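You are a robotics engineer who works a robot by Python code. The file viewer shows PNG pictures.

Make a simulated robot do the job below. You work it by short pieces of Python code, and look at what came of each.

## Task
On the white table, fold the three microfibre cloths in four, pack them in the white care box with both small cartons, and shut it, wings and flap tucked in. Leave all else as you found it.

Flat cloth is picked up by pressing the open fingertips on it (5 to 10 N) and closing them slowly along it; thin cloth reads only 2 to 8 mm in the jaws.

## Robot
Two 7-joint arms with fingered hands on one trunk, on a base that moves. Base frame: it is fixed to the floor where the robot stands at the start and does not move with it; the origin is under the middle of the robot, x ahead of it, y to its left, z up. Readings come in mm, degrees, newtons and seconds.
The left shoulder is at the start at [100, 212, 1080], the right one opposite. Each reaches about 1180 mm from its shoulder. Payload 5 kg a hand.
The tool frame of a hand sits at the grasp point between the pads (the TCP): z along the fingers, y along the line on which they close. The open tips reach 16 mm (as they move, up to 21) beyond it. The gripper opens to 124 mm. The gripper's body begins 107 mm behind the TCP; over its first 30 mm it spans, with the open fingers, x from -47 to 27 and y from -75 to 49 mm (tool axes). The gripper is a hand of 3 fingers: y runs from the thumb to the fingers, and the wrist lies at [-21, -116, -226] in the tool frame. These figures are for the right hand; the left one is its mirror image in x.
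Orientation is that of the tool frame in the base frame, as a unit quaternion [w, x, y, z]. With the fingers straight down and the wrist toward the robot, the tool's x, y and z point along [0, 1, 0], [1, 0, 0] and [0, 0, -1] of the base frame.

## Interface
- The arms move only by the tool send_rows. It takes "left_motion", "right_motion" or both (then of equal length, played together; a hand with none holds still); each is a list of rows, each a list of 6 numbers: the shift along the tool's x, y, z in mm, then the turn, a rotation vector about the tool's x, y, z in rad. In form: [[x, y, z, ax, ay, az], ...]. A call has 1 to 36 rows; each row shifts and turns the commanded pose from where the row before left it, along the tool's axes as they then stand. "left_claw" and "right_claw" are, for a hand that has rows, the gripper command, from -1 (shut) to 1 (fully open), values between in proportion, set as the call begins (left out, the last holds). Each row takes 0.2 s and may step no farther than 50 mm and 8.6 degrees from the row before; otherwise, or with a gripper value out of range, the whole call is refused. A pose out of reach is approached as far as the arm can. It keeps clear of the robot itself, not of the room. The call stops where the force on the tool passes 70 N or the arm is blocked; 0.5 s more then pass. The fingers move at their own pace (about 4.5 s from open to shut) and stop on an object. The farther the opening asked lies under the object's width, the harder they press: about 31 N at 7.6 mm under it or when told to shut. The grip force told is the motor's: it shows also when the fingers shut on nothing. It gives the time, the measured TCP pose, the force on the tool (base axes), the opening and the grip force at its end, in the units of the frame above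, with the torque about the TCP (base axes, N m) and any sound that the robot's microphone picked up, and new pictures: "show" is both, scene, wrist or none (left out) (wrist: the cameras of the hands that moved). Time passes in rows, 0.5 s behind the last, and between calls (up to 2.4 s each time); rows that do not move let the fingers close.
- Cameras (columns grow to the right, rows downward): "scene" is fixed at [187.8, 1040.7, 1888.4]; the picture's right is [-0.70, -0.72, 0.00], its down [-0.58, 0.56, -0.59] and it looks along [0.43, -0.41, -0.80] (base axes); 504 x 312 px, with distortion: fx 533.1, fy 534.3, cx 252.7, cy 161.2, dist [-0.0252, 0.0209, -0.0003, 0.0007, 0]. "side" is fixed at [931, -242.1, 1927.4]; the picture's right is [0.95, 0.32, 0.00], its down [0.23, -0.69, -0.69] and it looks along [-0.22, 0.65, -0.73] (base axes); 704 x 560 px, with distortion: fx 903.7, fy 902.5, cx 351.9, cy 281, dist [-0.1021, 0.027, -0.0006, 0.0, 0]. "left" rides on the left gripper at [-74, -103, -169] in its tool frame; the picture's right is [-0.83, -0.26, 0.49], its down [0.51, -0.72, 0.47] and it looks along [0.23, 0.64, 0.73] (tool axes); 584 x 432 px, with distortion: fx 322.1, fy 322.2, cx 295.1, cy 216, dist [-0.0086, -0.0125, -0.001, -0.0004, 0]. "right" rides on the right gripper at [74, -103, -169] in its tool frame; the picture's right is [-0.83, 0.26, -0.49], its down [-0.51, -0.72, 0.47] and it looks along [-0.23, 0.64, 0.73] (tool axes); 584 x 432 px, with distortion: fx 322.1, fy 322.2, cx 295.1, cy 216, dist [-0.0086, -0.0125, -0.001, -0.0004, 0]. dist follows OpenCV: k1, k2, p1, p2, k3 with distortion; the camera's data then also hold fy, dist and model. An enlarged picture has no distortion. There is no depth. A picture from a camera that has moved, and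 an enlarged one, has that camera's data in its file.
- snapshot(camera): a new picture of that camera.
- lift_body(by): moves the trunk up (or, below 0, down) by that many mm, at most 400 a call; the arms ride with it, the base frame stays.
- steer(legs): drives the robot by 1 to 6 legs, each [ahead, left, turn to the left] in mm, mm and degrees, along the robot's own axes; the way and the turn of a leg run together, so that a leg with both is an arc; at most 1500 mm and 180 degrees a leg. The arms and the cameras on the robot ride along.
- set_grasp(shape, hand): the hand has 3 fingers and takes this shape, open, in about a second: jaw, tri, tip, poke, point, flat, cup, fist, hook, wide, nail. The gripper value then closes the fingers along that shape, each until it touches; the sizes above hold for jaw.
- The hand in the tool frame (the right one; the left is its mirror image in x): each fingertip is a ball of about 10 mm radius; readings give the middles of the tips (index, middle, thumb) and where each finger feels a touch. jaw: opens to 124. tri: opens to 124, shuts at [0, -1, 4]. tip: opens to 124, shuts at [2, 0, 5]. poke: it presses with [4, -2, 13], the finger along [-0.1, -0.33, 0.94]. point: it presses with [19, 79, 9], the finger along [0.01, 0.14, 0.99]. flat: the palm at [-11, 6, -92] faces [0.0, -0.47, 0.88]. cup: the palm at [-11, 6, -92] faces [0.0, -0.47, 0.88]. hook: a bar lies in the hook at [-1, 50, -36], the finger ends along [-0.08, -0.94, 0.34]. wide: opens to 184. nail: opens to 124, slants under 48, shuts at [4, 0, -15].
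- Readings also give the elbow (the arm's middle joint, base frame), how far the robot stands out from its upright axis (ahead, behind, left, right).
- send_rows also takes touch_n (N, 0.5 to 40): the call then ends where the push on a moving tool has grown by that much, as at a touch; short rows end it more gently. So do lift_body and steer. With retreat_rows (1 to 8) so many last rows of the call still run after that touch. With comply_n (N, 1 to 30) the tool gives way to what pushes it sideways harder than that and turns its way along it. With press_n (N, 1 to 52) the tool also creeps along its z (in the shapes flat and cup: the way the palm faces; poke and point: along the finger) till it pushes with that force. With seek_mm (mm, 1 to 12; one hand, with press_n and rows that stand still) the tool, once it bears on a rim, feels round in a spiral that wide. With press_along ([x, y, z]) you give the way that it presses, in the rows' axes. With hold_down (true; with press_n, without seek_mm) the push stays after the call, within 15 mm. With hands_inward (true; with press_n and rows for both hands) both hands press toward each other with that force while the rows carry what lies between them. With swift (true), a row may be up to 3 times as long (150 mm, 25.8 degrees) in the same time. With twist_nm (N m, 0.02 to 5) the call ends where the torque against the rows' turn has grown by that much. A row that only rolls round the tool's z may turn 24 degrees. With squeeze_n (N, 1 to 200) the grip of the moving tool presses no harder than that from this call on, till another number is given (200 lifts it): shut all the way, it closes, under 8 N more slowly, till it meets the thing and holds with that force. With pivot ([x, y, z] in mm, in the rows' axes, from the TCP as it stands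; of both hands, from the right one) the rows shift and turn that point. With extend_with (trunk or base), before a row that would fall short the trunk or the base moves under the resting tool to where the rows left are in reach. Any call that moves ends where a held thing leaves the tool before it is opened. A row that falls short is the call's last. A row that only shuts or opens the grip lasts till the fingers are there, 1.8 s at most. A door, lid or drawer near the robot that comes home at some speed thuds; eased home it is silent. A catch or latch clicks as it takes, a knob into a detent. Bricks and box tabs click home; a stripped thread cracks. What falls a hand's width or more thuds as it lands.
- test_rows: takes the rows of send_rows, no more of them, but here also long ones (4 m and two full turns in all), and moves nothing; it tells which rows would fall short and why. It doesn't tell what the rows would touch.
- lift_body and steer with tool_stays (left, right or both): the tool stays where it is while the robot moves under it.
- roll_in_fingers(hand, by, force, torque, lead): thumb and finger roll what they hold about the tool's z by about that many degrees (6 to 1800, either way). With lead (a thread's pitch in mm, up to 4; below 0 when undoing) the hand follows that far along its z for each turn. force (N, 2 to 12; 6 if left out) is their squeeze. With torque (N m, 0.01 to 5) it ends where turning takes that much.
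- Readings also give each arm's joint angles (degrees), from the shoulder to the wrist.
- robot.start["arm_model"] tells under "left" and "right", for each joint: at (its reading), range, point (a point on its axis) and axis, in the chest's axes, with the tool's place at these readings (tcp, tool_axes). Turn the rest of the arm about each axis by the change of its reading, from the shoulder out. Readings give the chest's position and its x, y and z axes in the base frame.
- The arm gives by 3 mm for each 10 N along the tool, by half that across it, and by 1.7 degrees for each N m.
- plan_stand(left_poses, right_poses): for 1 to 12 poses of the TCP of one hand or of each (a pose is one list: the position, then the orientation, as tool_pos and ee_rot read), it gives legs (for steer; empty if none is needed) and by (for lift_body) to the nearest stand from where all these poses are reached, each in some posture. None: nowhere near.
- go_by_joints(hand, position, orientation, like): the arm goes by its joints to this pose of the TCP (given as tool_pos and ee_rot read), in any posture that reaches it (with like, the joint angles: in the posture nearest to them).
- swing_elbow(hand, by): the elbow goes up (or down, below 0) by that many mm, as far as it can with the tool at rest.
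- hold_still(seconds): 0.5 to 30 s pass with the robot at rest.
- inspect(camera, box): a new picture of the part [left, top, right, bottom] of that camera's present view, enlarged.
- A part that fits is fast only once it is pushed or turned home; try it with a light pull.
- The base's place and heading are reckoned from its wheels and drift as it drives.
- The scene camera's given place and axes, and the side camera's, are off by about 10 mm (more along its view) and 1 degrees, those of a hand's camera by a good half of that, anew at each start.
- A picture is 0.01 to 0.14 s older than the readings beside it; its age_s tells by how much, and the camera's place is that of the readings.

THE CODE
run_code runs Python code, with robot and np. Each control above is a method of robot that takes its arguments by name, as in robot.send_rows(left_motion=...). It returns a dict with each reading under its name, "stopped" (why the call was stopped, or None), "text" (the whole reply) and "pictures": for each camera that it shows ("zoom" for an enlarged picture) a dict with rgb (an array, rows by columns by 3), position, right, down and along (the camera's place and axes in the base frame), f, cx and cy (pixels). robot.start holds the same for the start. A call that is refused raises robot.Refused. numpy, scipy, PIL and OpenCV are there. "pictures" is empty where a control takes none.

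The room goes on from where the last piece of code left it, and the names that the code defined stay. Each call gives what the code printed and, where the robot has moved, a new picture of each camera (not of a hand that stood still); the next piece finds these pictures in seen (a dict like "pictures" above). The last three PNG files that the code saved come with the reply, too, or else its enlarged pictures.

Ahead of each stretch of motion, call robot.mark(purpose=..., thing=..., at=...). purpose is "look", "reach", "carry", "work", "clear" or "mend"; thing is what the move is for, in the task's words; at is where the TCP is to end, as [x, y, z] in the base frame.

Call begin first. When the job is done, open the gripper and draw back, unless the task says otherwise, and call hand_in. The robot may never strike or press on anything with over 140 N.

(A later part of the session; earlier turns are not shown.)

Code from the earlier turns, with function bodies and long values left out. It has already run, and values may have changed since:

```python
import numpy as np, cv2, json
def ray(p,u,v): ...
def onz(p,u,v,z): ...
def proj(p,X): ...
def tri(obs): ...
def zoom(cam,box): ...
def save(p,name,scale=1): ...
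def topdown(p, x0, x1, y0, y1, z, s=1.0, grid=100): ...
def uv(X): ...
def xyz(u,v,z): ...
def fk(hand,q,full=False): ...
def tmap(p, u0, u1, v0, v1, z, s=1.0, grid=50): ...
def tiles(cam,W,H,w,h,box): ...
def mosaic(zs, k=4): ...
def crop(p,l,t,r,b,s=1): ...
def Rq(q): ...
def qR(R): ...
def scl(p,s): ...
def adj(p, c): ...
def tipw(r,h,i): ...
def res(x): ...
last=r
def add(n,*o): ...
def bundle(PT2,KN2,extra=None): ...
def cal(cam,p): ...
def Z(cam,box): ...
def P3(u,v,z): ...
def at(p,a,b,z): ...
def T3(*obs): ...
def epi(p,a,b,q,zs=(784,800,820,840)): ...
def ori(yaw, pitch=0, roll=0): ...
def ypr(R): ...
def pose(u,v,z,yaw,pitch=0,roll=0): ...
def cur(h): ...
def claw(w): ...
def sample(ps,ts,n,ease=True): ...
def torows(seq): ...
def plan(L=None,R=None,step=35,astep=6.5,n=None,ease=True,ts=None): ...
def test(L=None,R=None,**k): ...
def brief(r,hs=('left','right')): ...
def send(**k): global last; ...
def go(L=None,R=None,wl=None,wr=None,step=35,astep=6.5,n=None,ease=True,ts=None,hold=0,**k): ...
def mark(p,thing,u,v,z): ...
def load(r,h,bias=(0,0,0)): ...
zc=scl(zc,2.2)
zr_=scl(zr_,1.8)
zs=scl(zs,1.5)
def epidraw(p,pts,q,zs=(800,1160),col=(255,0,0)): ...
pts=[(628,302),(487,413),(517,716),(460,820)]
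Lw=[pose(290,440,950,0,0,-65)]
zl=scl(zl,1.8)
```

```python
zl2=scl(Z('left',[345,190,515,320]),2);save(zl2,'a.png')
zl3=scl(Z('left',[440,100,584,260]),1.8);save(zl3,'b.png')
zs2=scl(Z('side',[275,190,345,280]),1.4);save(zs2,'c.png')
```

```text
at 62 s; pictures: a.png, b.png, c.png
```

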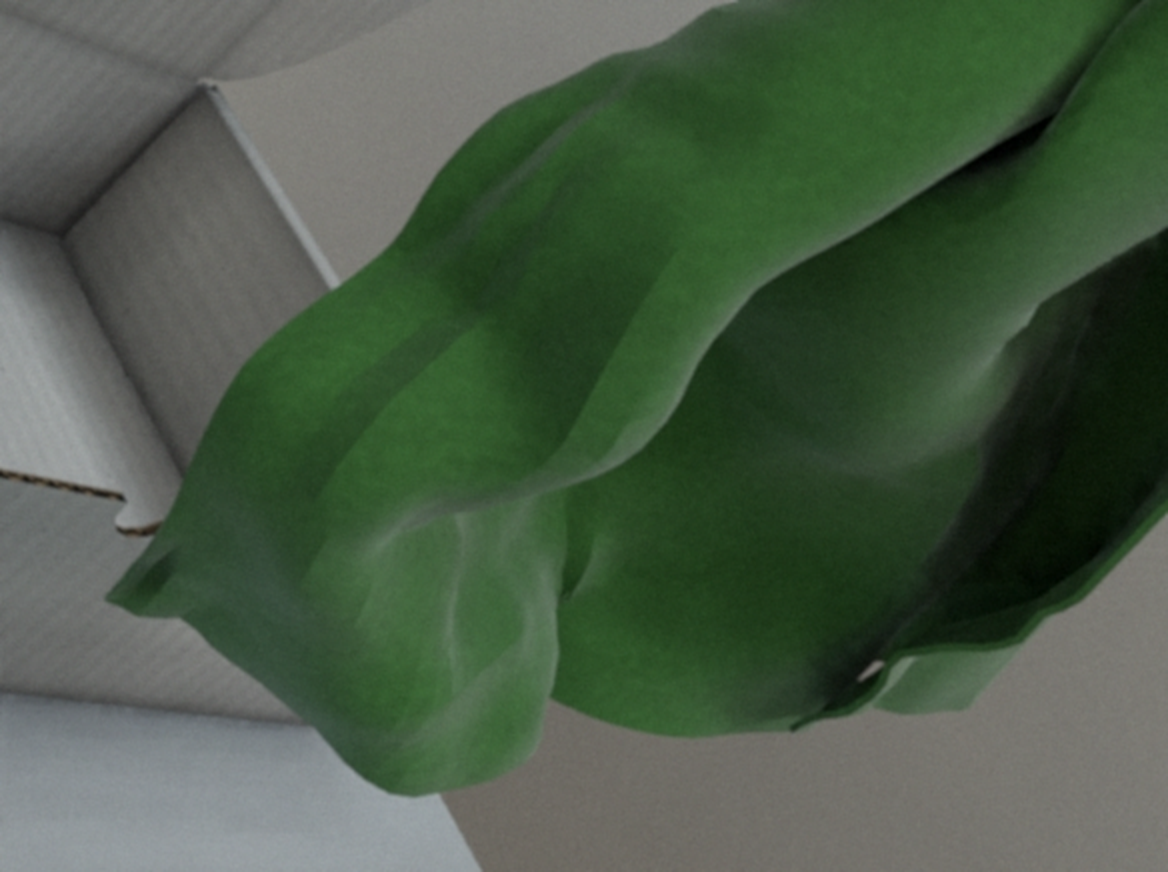

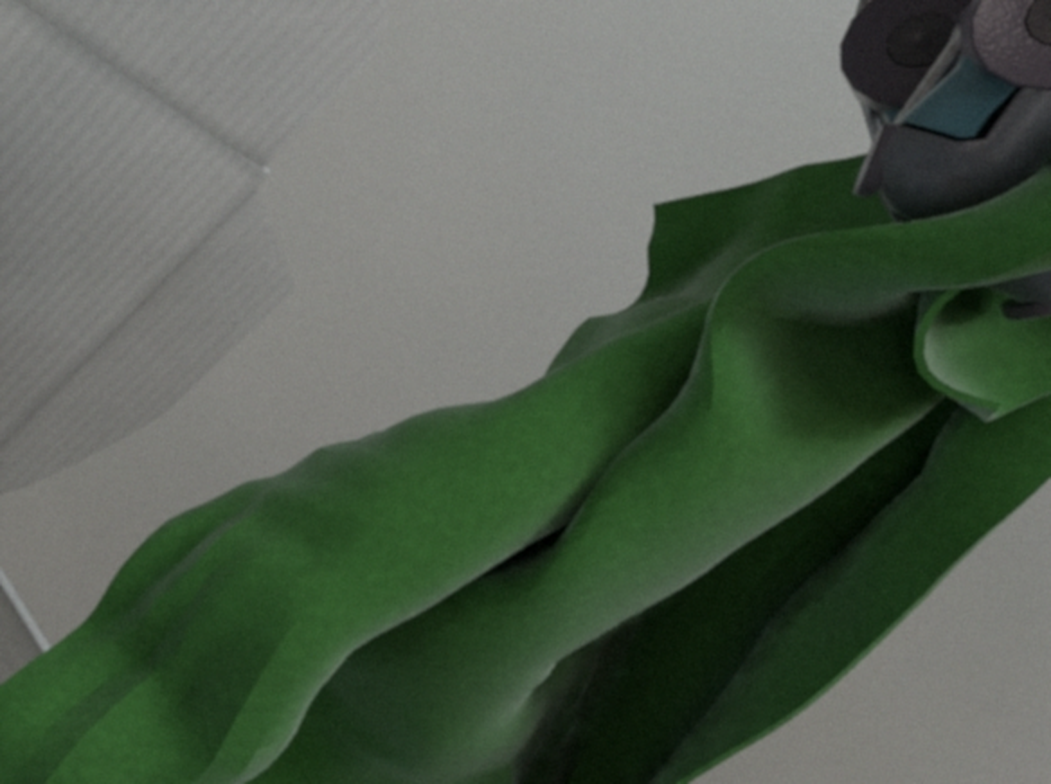

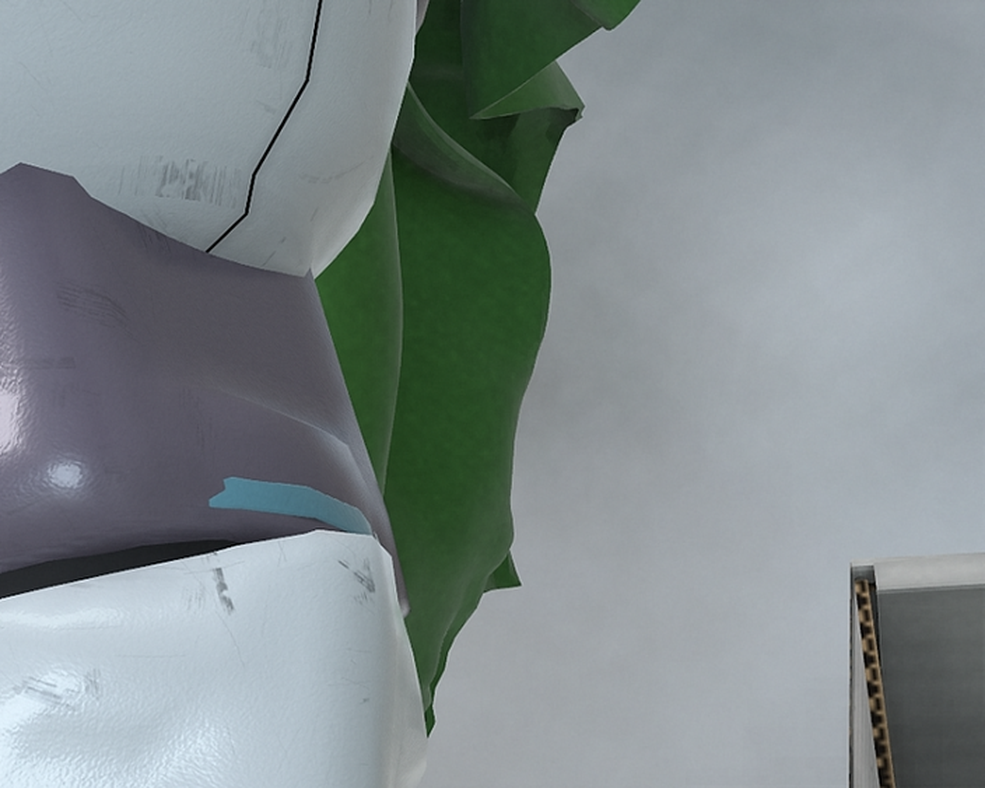

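```python
zc=scl(Z('scene',[230,225,295,272]),2.2);zr_=scl(Z('right',[180,275,300,400]),1.8)
pts=[(107,600),(185,618),(310,725),(410,795),(545,740),(180,480),(250,360),(795,730)]
def epid(p,pts,q,dist=(150,600),stp=5,lab=20):
    im=np.ascontiguousarray(np.asarray(q['rgb']).astype(np.uint8).copy())
    cols=[(255,0,0),(0,0,255),(255,0,255),(255,128,0),(0,255,255),(255,255,255),(255,255,0),(0,0,0)]
    for i,(a,b) in enumerate(pts):
        o,d=ray(p,a,b);ss=np.arange(dist[0],dist[1],stp);X=o+ss[:,None]*d
        ok=(X-q['position'])@q['along']>30
        for s,(x,y),k in zip(ss,proj(q,X),ok):
            if k and abs(x)<5000 and abs(y)<5000:
                cv2.circle(im,(int(x),int(y)),2,cols[i%8],-1)
                if s%lab==0: cv2.putText(im,f'{i}:{s}',(int(x)+4,int(y)),0,.4,cols[i%8],1)
    return im
def alongray(p,a,b,s): o,d=ray(p,a,b);return uv(o+s*d)
save(epid(zl2,pts,zc,(280,480)),'a.png');save(epid(zl2,pts,zr_,(280,480)),'b.png');save(epid(zl2,pts,zs2,(280,480)),'c.png')
print(uv(zl2['position']),T3((zl2,107,600),(zs2,521,586)),T3((zl2,795,730),(zs2,428,737)),T3((zl3,655,205),(zs,628,302)))
```

```text
[ 190.4  559.7 1084.1] (array([346.8, 288.4, 895.7]), [0.5, 0.5]) (array([314.2, 197.8, 946.7]), [13.2, 13.2]) (array([ 376.7,  238.1, 1091. ]), [0.9, 0.9])
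at 62 s; pictures: a.png, b.png, c.png
```

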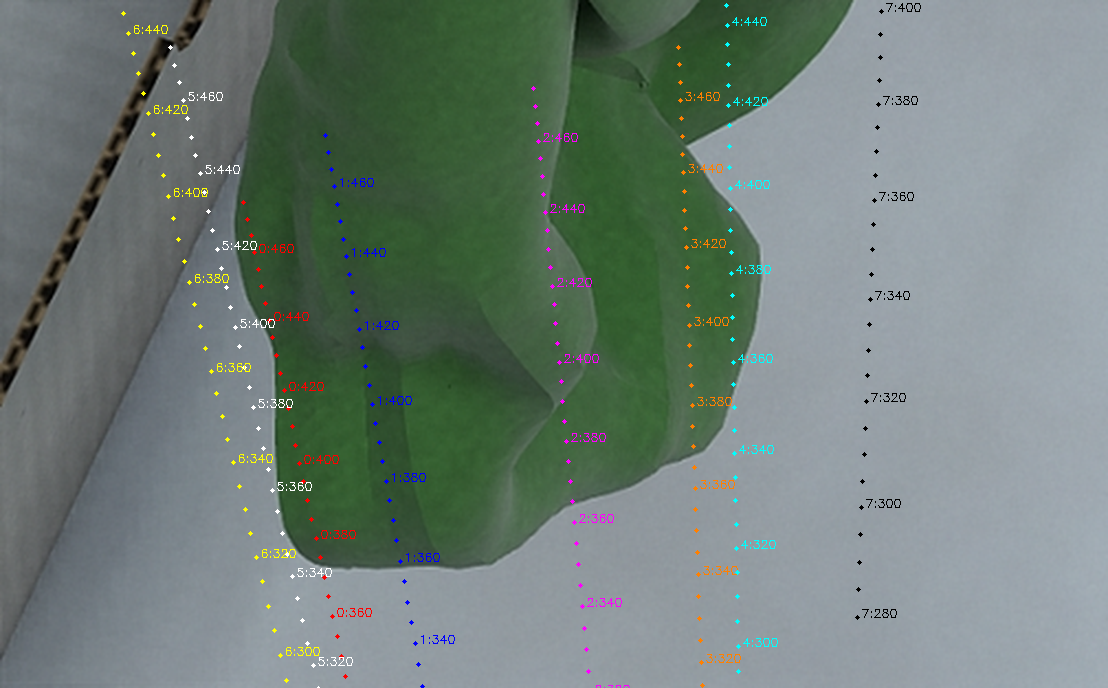

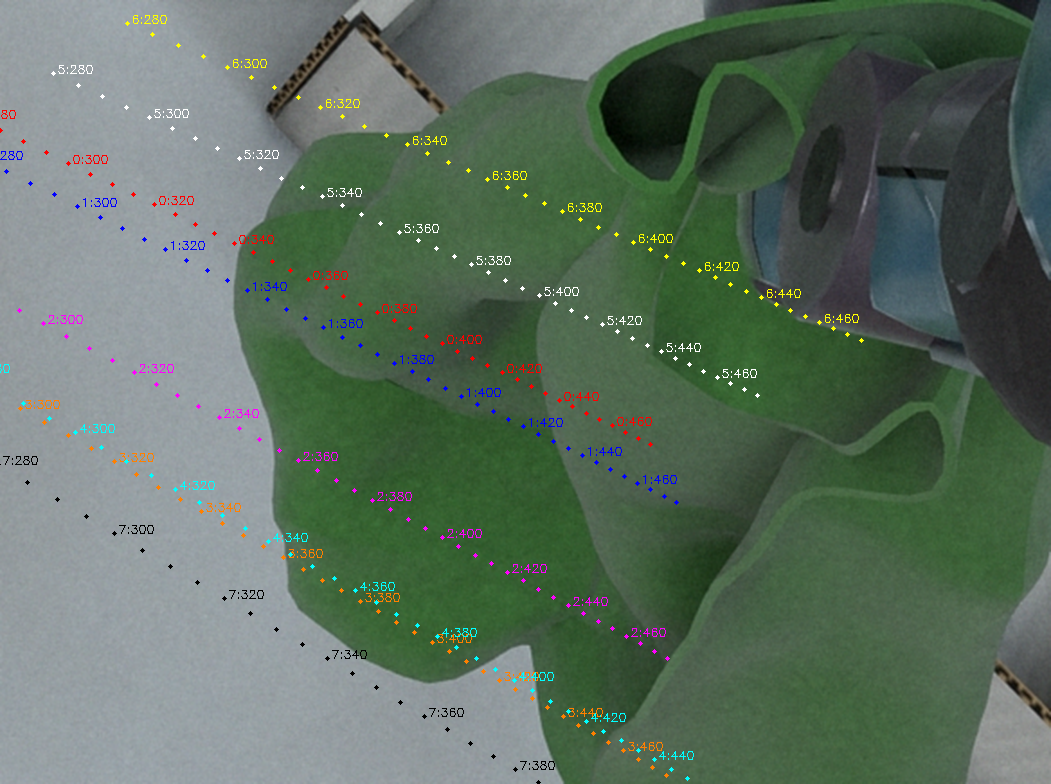

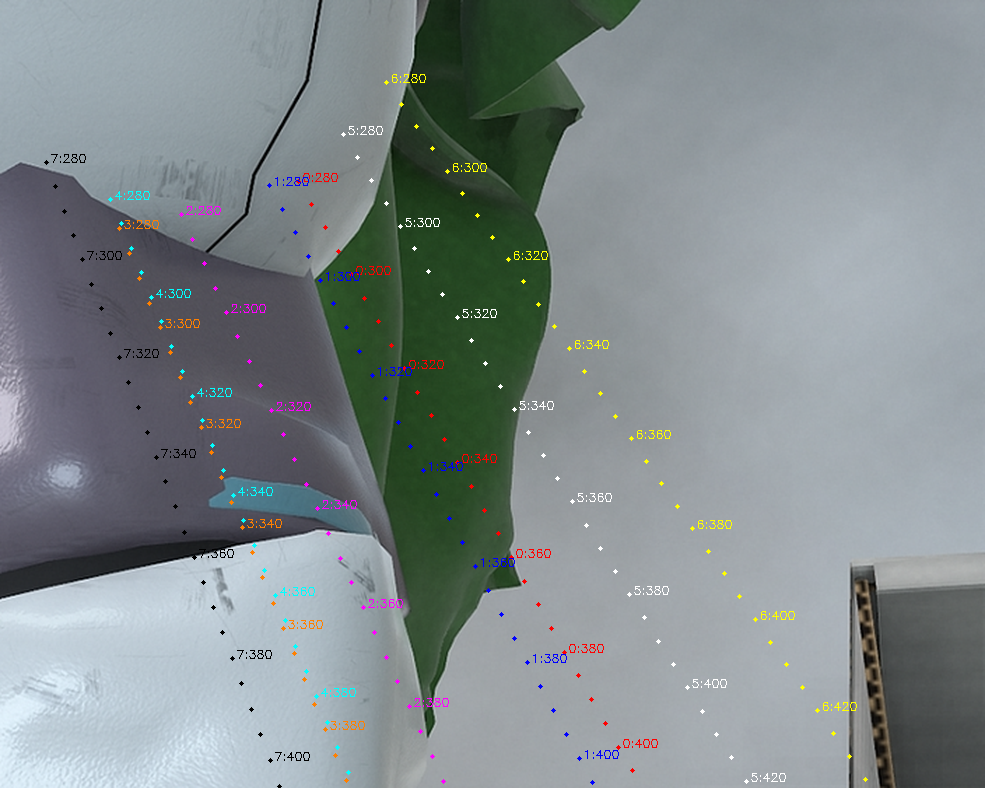

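```python
for i,s in [(0,366),(1,360),(2,360),(3,366),(4,352),(5,341),(6,328)]: print(i,alongray(zl2,*pts[i],s))
# smoother outline: scene rays at likely heights
for a,b in [(300,560),(400,567),(490,565),(575,503),(720,432),(760,260)]:
    print((a,b),epi(zc,a,b,zl2,(895,905,915,925,935)))
print(last['right_tool_pos'],uv(last['right_tool_pos']))
```

```text
0 [347.5 288.2 895.6]
1 [338.2 284.4 905.3]
2 [317.4 271.9 909.2]
3 [305.  258.2 911.1]
4 [299.6 259.5 936.3]
5 [347.4 301.3 926.5]
6 [351.1 307.1 950.1]
(300, 560) [(895, [105.0, 576.0]), (905, [131.0, 548.0]), (915, [158.0, 519.0]), (925, [186.0, 488.0]), (935, [216.0, 456.0])]
(400, 567) [(895, [155.0, 647.0]), (905, [181.0, 620.0]), (915, [210.0, 591.0]), (925, [239.0, 561.0]), (935, [270.0, 529.0])]
(490, 565) [(895, [204.0, 711.0]), (905, [232.0, 684.0]), (915, [261.0, 656.0]), (925, [292.0, 627.0]), (935, [325.0, 596.0])]
(575, 503) [(895, [277.0, 757.0]), (905, [306.0, 732.0]), (915, [336.0, 705.0]), (925, [368.0, 677.0]), (935, [402.0, 647.0])]
(720, 432) [(895, [388.0, 846.0]), (905, [418.0, 822.0]), (915, [450.0, 796.0]), (925, [484.0, 770.0]), (935, [519.0, 741.0])]
(760, 260) [(895, [473.0, 829.0]), (905, [503.0, 806.0]), (915, [535.0, 782.0]), (925, [568.0, 756.0]), (935, [604.0, 729.0])]
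[526.5, 671.3, 1124.6] [ 319.4  270.6 1124.6]
at 62 s; pictures: none, as the robot has not moved
```

```python
mark('work','green microfibre cloth',315,290,1155)
r=go(R=[pose(315,290,1155,80)],astep=5,hold=2)
zl2=scl(Z('left',[310,170,500,330]),2);save(zl2,'a.png')
zc=scl(Z('scene',[200,205,310,290]),2.2);save(zc,'b.png')
zr_=scl(Z('right',[170,260,350,432]),1.8);save(zr_,'c.png')
```

```text
t 65.9 stopped None
right uvz [ 315.1  289.6 1155.1] ypr [80.   0.1 -0. ] F [0.1, -0.4, 0.1] w 0.0 g 31.2 elb [ 268. -211. 1163.] q [112, 20, -58, 100, 82, -83, 7]
  > left_mean force: [0.41, -1.62, -0.31]
  > right_mean force: [-0.44, -0.28, -0.08]
  > right joints allow a turn about the tool's z of: [200.0, -160.0]
at 67 s; pictures: scene, right, side, a.png, b.png, c.png
```

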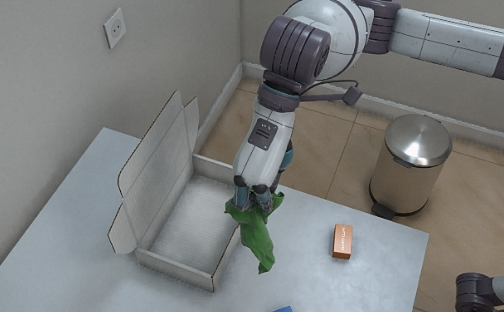

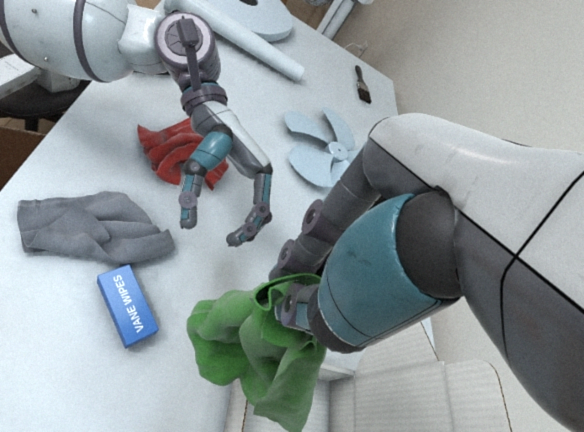

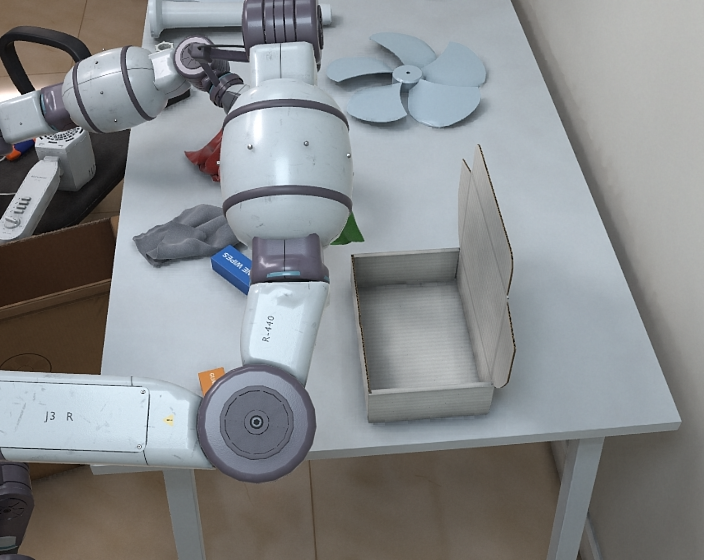

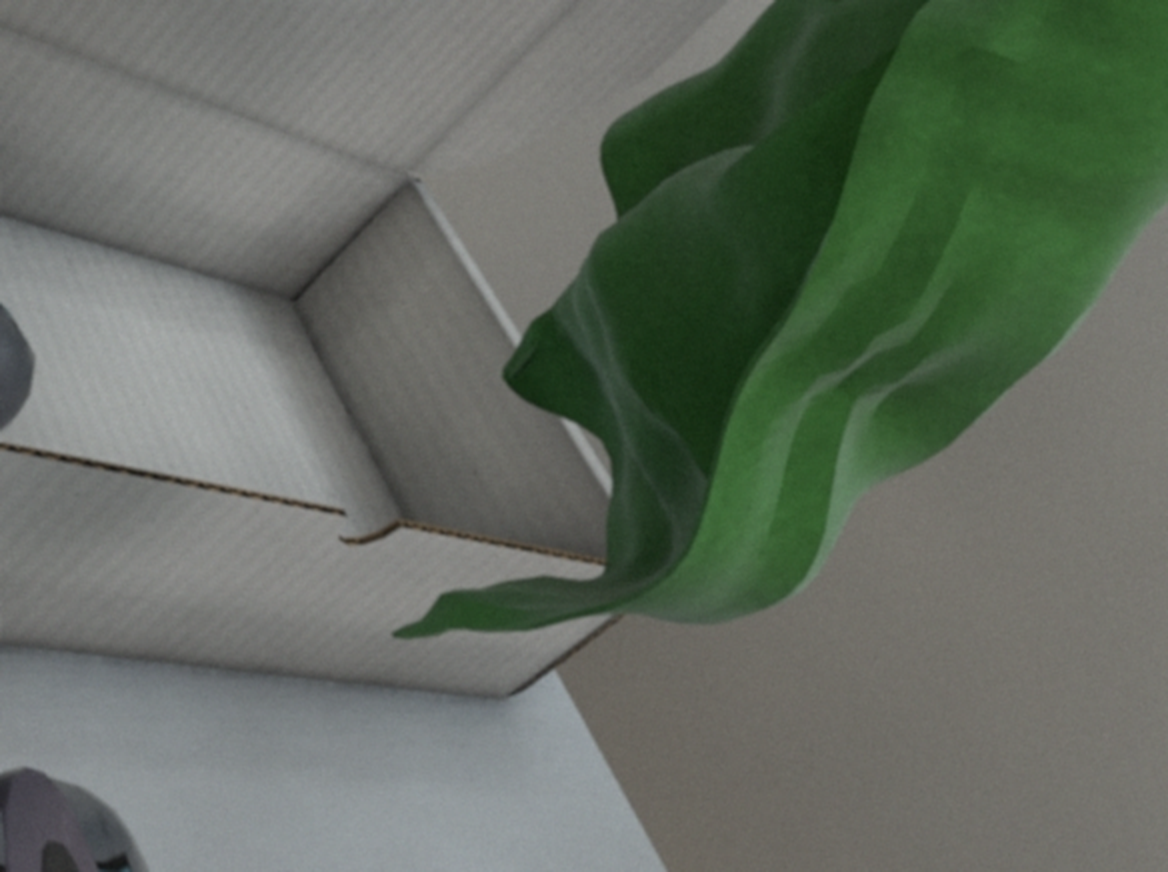

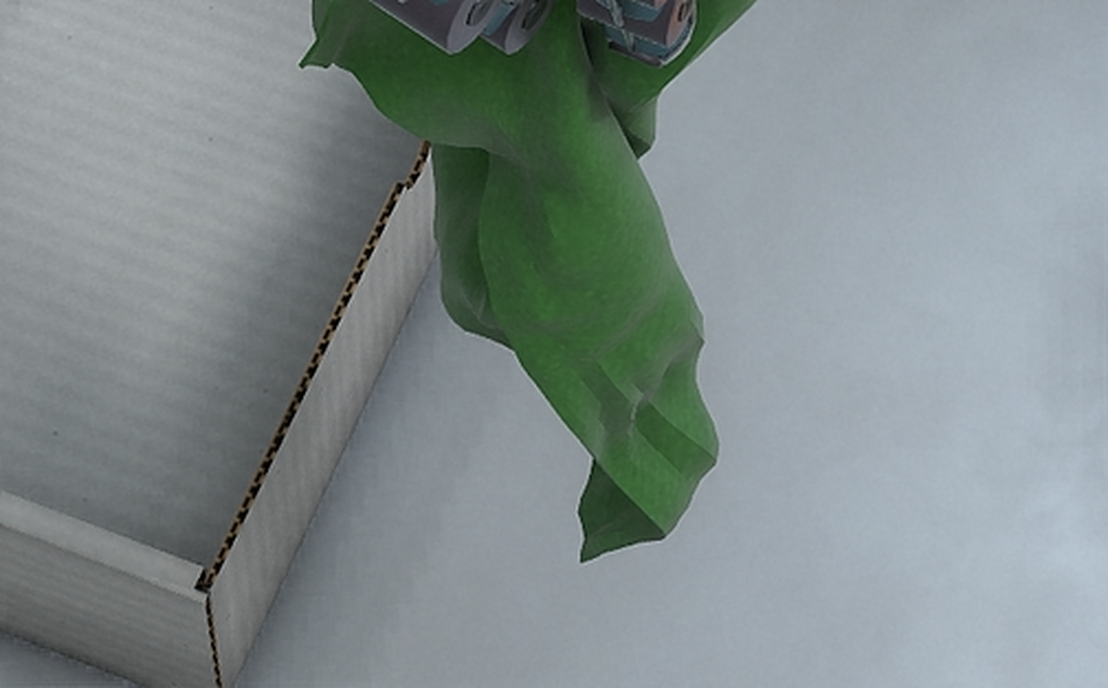

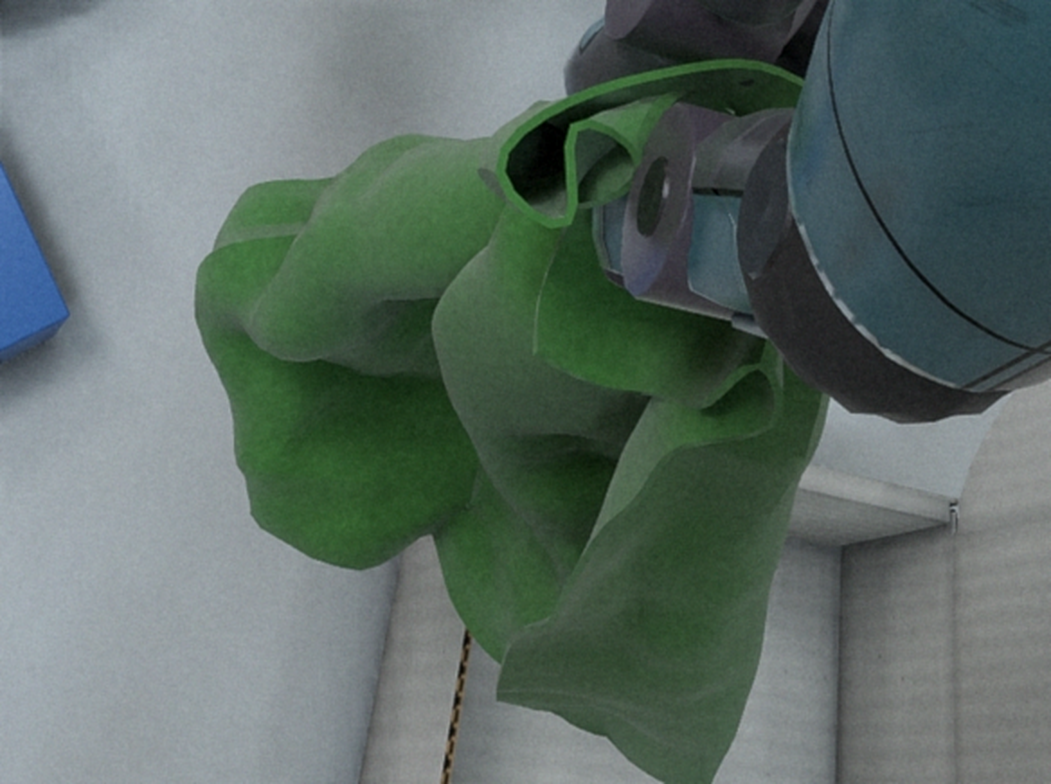

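```python
print('G4',T3((zl2,393,635),(zc,582,562)))
pts=[(582,562),(580,512),(594,458),(665,538),(718,460),(640,500),(520,360),(625,548)]
save(epid(zc,pts,zl2,(960,1090),5,20),'a.png')
for a,b in pts: print((a,b),[alongray(zc,a,b,s) for s in (1000,1020,1040)])
```

```text
G4 (array([317.2, 311. , 921.3]), [2.9, 2.9])
(582, 562) [array([305.2, 336.3, 981.6]), array([308.1, 328.3, 963.5]), array([311. , 320.2, 945.4])]
(580, 512) [array([309.3, 327.2, 986.4]), array([312.3, 318.9, 968.4]), array([315.3, 310.7, 950.4])]
(594, 458) [array([310.4, 316. , 991.8]), array([313.4, 307.5, 973.9]), array([316.3, 299. , 956. ])]
(665, 538) [array([289.4, 325. , 984.3]), array([292. , 316.7, 966.3]), array([294.6, 308.4, 948.3])]
(718, 460) [array([283.9, 306.2, 992.4]), array([286.3, 297.5, 974.6]), array([288.8, 288.9, 956.7])]
(640, 500) [array([297.5, 320. , 987.8]), array([300.2, 311.6, 969.9]), array([303. , 303.2, 951.9])]
(520, 360) [array([ 333.4,  304. , 1001.7]), array([336.8, 295.3, 984.1]), array([340.3, 286.6, 966.4])]
(625, 548) [array([297.1, 330.2, 983.1]), array([299.9, 322. , 965.1]), array([302.6, 313.8, 947. ])]
at 67 s; pictures: a.png
```

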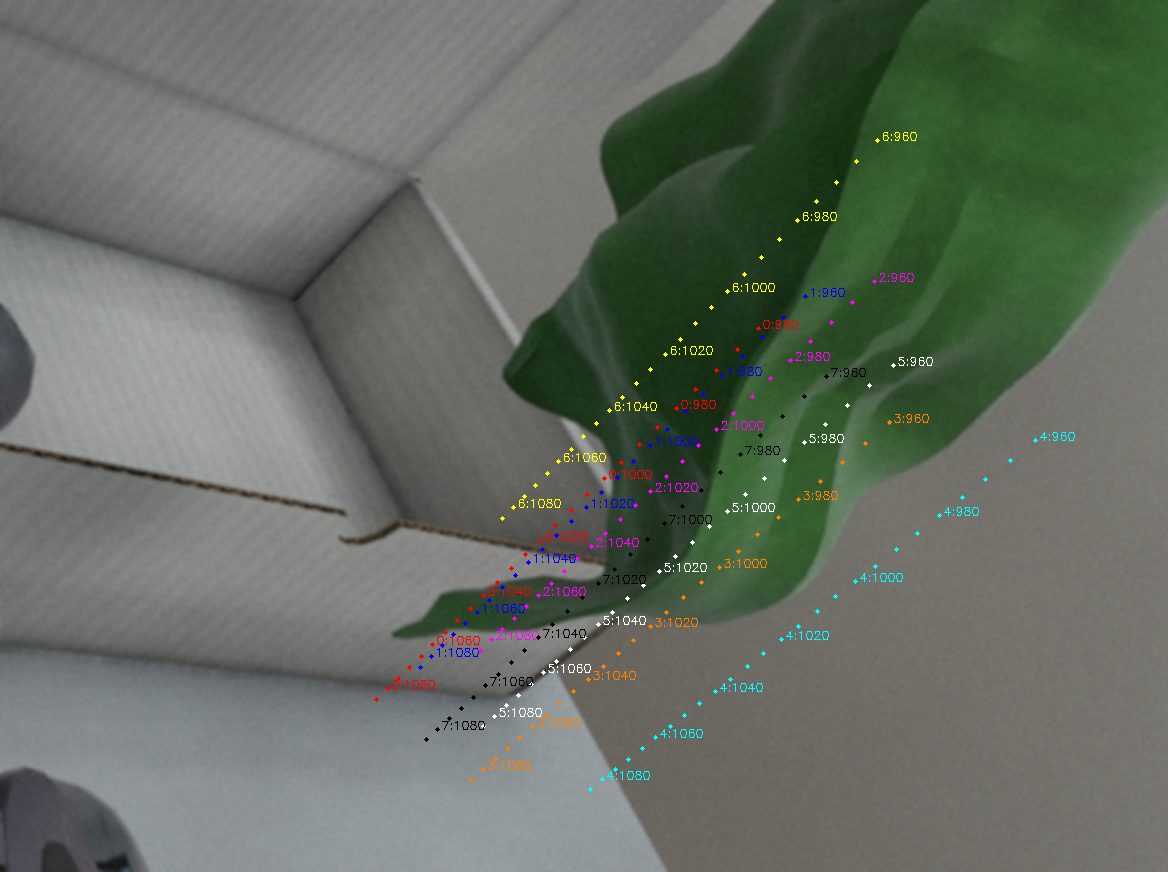

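```python
zl_a=zl2
mark('reach','green microfibre cloth',310,302,944)
Lw=[pose(298,358,956,12,12,-75)]
r=go(L=Lw,step=25)
zl2=scl(Z('left',[250,170,470,400]),1.8);save(zl2,'a.png')
zc=scl(Z('scene',[215,230,315,312]),2.2);save(zc,'b.png')
zr_=scl(Z('right',[140,220,330,420]),1.8);save(zr_,'c.png')
```

```text
t 68.1 stopped None
left uvz [298.5 358.  956.7] ypr [ 12.1  11.9 -74.7] F [0.2, -1.5, -0.4] w 43.8 g 0.1 elb [-293.  577.  854.] q [34, 42, -3, 113, 102, -39, 19]
  > left joints allow a turn about the tool's z of: [180.0, -190.0]
at 68 s; pictures: scene, left, side, a.png, b.png, c.png
```

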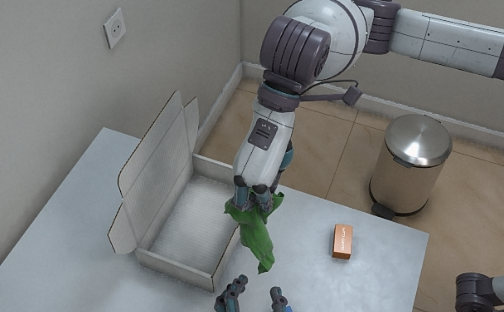

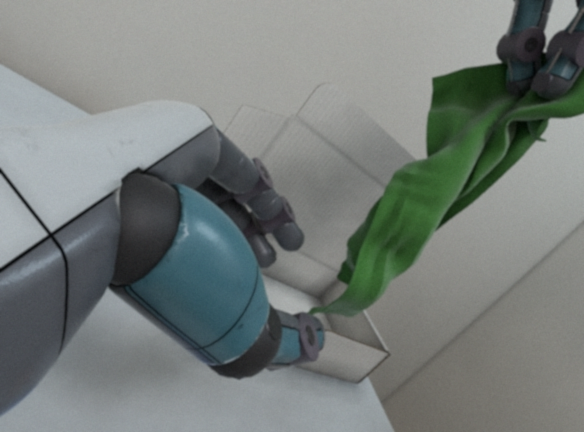

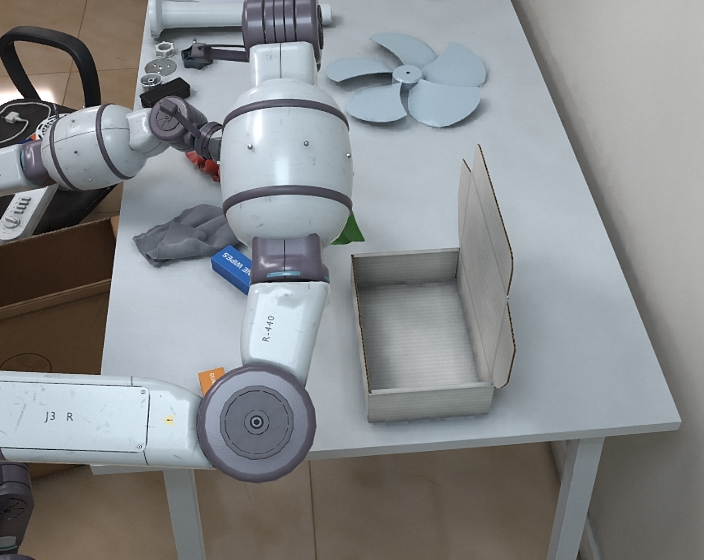

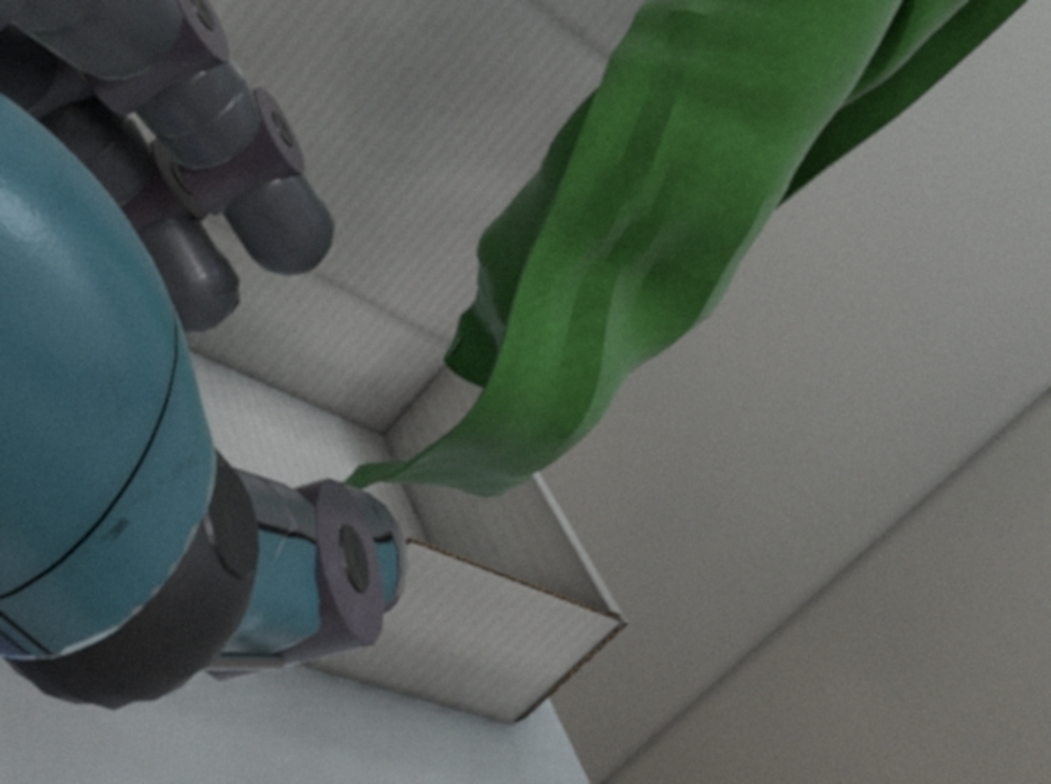

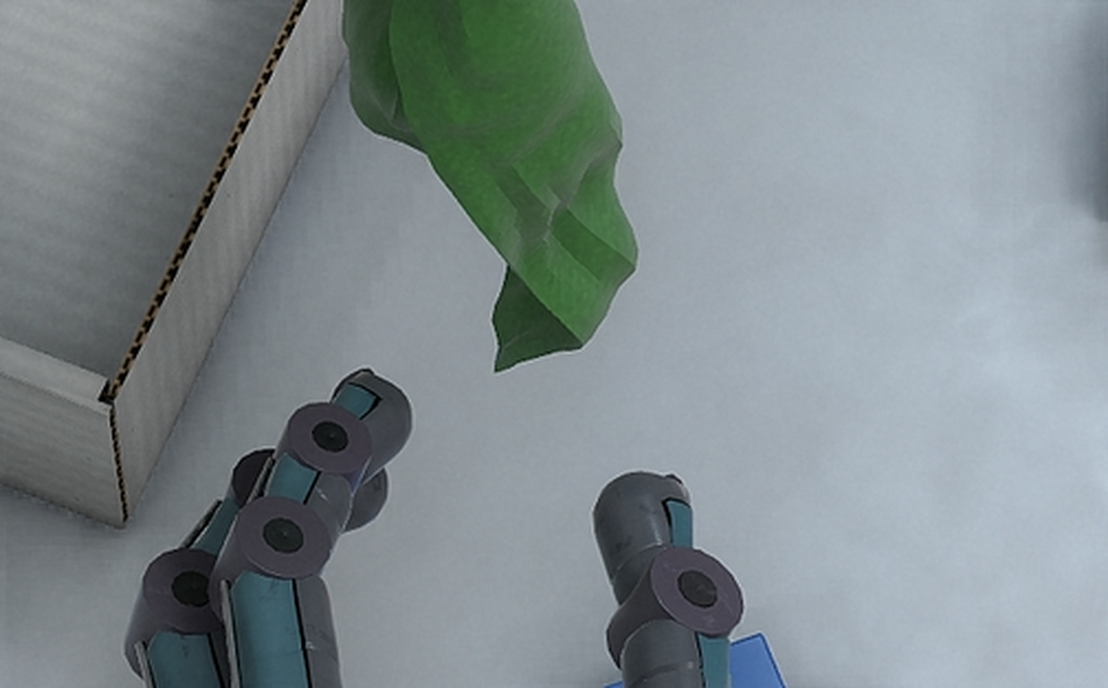

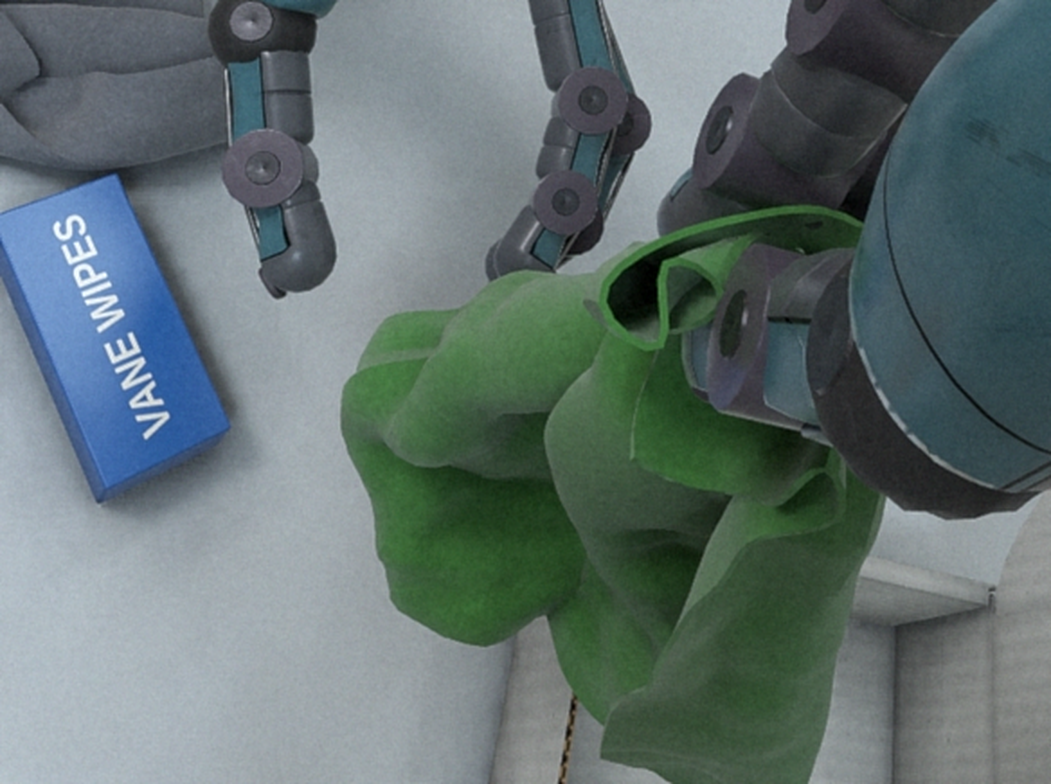

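```python
print('LL',T3((zl_a,393,635),(zl2,340,490)),'LS',T3((zl2,340,490),(zc,495,372)))
print('kink',T3((zl_a,443,594),(zl2,360,466)),T3((zl2,360,466),(zc,493,318)))
print('tips in scene',proj(zc,[tipw(last,'left',i) for i in range(3)]),'in left',proj(zl2,[tipw(last,'left',i) for i in range(3)]),'in right',proj(zr_,[tipw(last,'left',i) for i in range(3)]))
pts=[(582,346),(510,268),(636,262),(540,358),(560,320)]
save(epid(zc,pts,zl2,(960,1090),5,20),'a.png')
for a,b in pts: print((a,b),[alongray(zc,a,b,s) for s in (1000,1020,1040)])
```

```text
LL (array([321.4, 308.6, 922. ]), [3.0, 3.0]) LS (array([314.5, 313.7, 929.8]), [0.3, 0.3])
kink (array([322.4, 307.2, 931.6]), [0.7, 0.7]) (array([320.6, 304.9, 933.2]), [2.8, 2.8])
tips in scene [[359.9 440.2]
 [339.1 506. ]
 [634.4 537.2]] in left [[282.8 243. ]
 [190.9 301.5]
 [338.3 563.4]] in right [[534.3 262.2]
 [520.4 266.7]
 [307.6 260.4]]
(582, 346) [array([290.1, 324.9, 984.5]), array([292.6, 316.6, 966.5]), array([295.2, 308.3, 948.4])]
(510, 268) [array([310.4, 316.5, 991.5]), array([313.4, 308.1, 973.6]), array([316.4, 299.6, 955.8])]
(636, 262) [array([284.9, 305.5, 992.9]), array([287.4, 296.8, 975.1]), array([289.9, 288.1, 957.2])]
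(540, 358) [array([297.8, 330.3, 983.1]), array([300.5, 322.2, 965.1]), array([303.3, 314. , 947. ])]
(560, 320) [array([296.4, 321.9, 986.8]), array([299.1, 313.6, 968.8]), array([301.8, 305.2, 950.8])]
at 68 s; pictures: a.png
```

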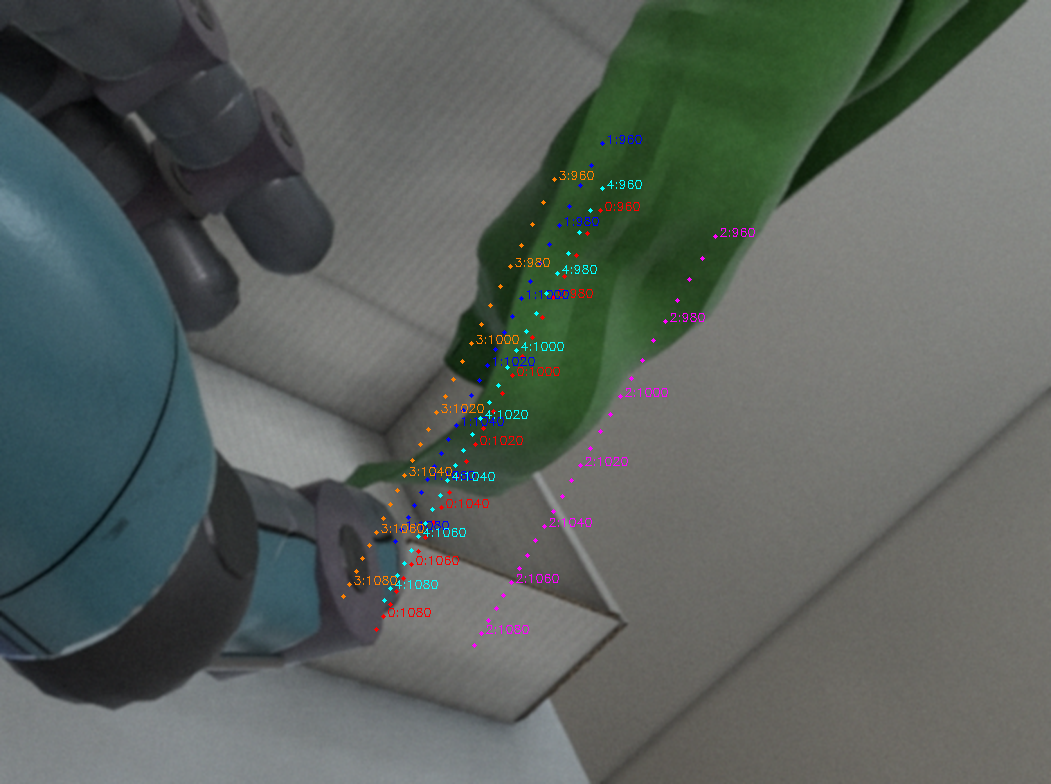

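```python
r=go(L=[pose(307,302,949,12,12,-75)],step=18)
zl2=scl(Z('left',[230,170,450,400]),1.6);save(zl2,'a.png')
r=send(left_motion=[[0.]*6]*6,left_claw=-1)
print(r['left_fingertips'])
zl3=scl(Z('left',[230,170,450,400]),1.6);save(zl3,'b.png')
zc=scl(Z('scene',[215,230,315,312]),2.2);save(zc,'c.png')
```

```text
t 69.5 stopped None
left uvz [307.4 301.2 949.1] ypr [ 12.   12.  -75.2] F [0.1, -1.7, -0.4] w 43.8 g 0.1 elb [-278.  564.  842.] q [35, 40, -8, 116, 94, -35, 25]
  > left joints allow a turn about the tool's z of: [190.0, -190.0]
t 73.4 stopped None
left uvz [307.3 301.7 949.3] ypr [ 12.1  12.1 -75.2] F [0.4, -1.9, -0.4] w 0.0 g 31.3 elb [-278.  564.  842.] q [35, 40, -8, 116, 94, -35, 24]
  > left_mean force: [0.1, -1.47, -0.31]
  > right_mean force: [0.06, -0.36, -0.1]
  > left joints allow a turn about the tool's z of: [190.0, -190.0]
[[-7.9, 5.2, 5.3], [9.1, 4.6, 6.0], [-0.7, -9.4, 4.6]]
at 75 s; pictures: scene, left, side, a.png, b.png, c.png
```

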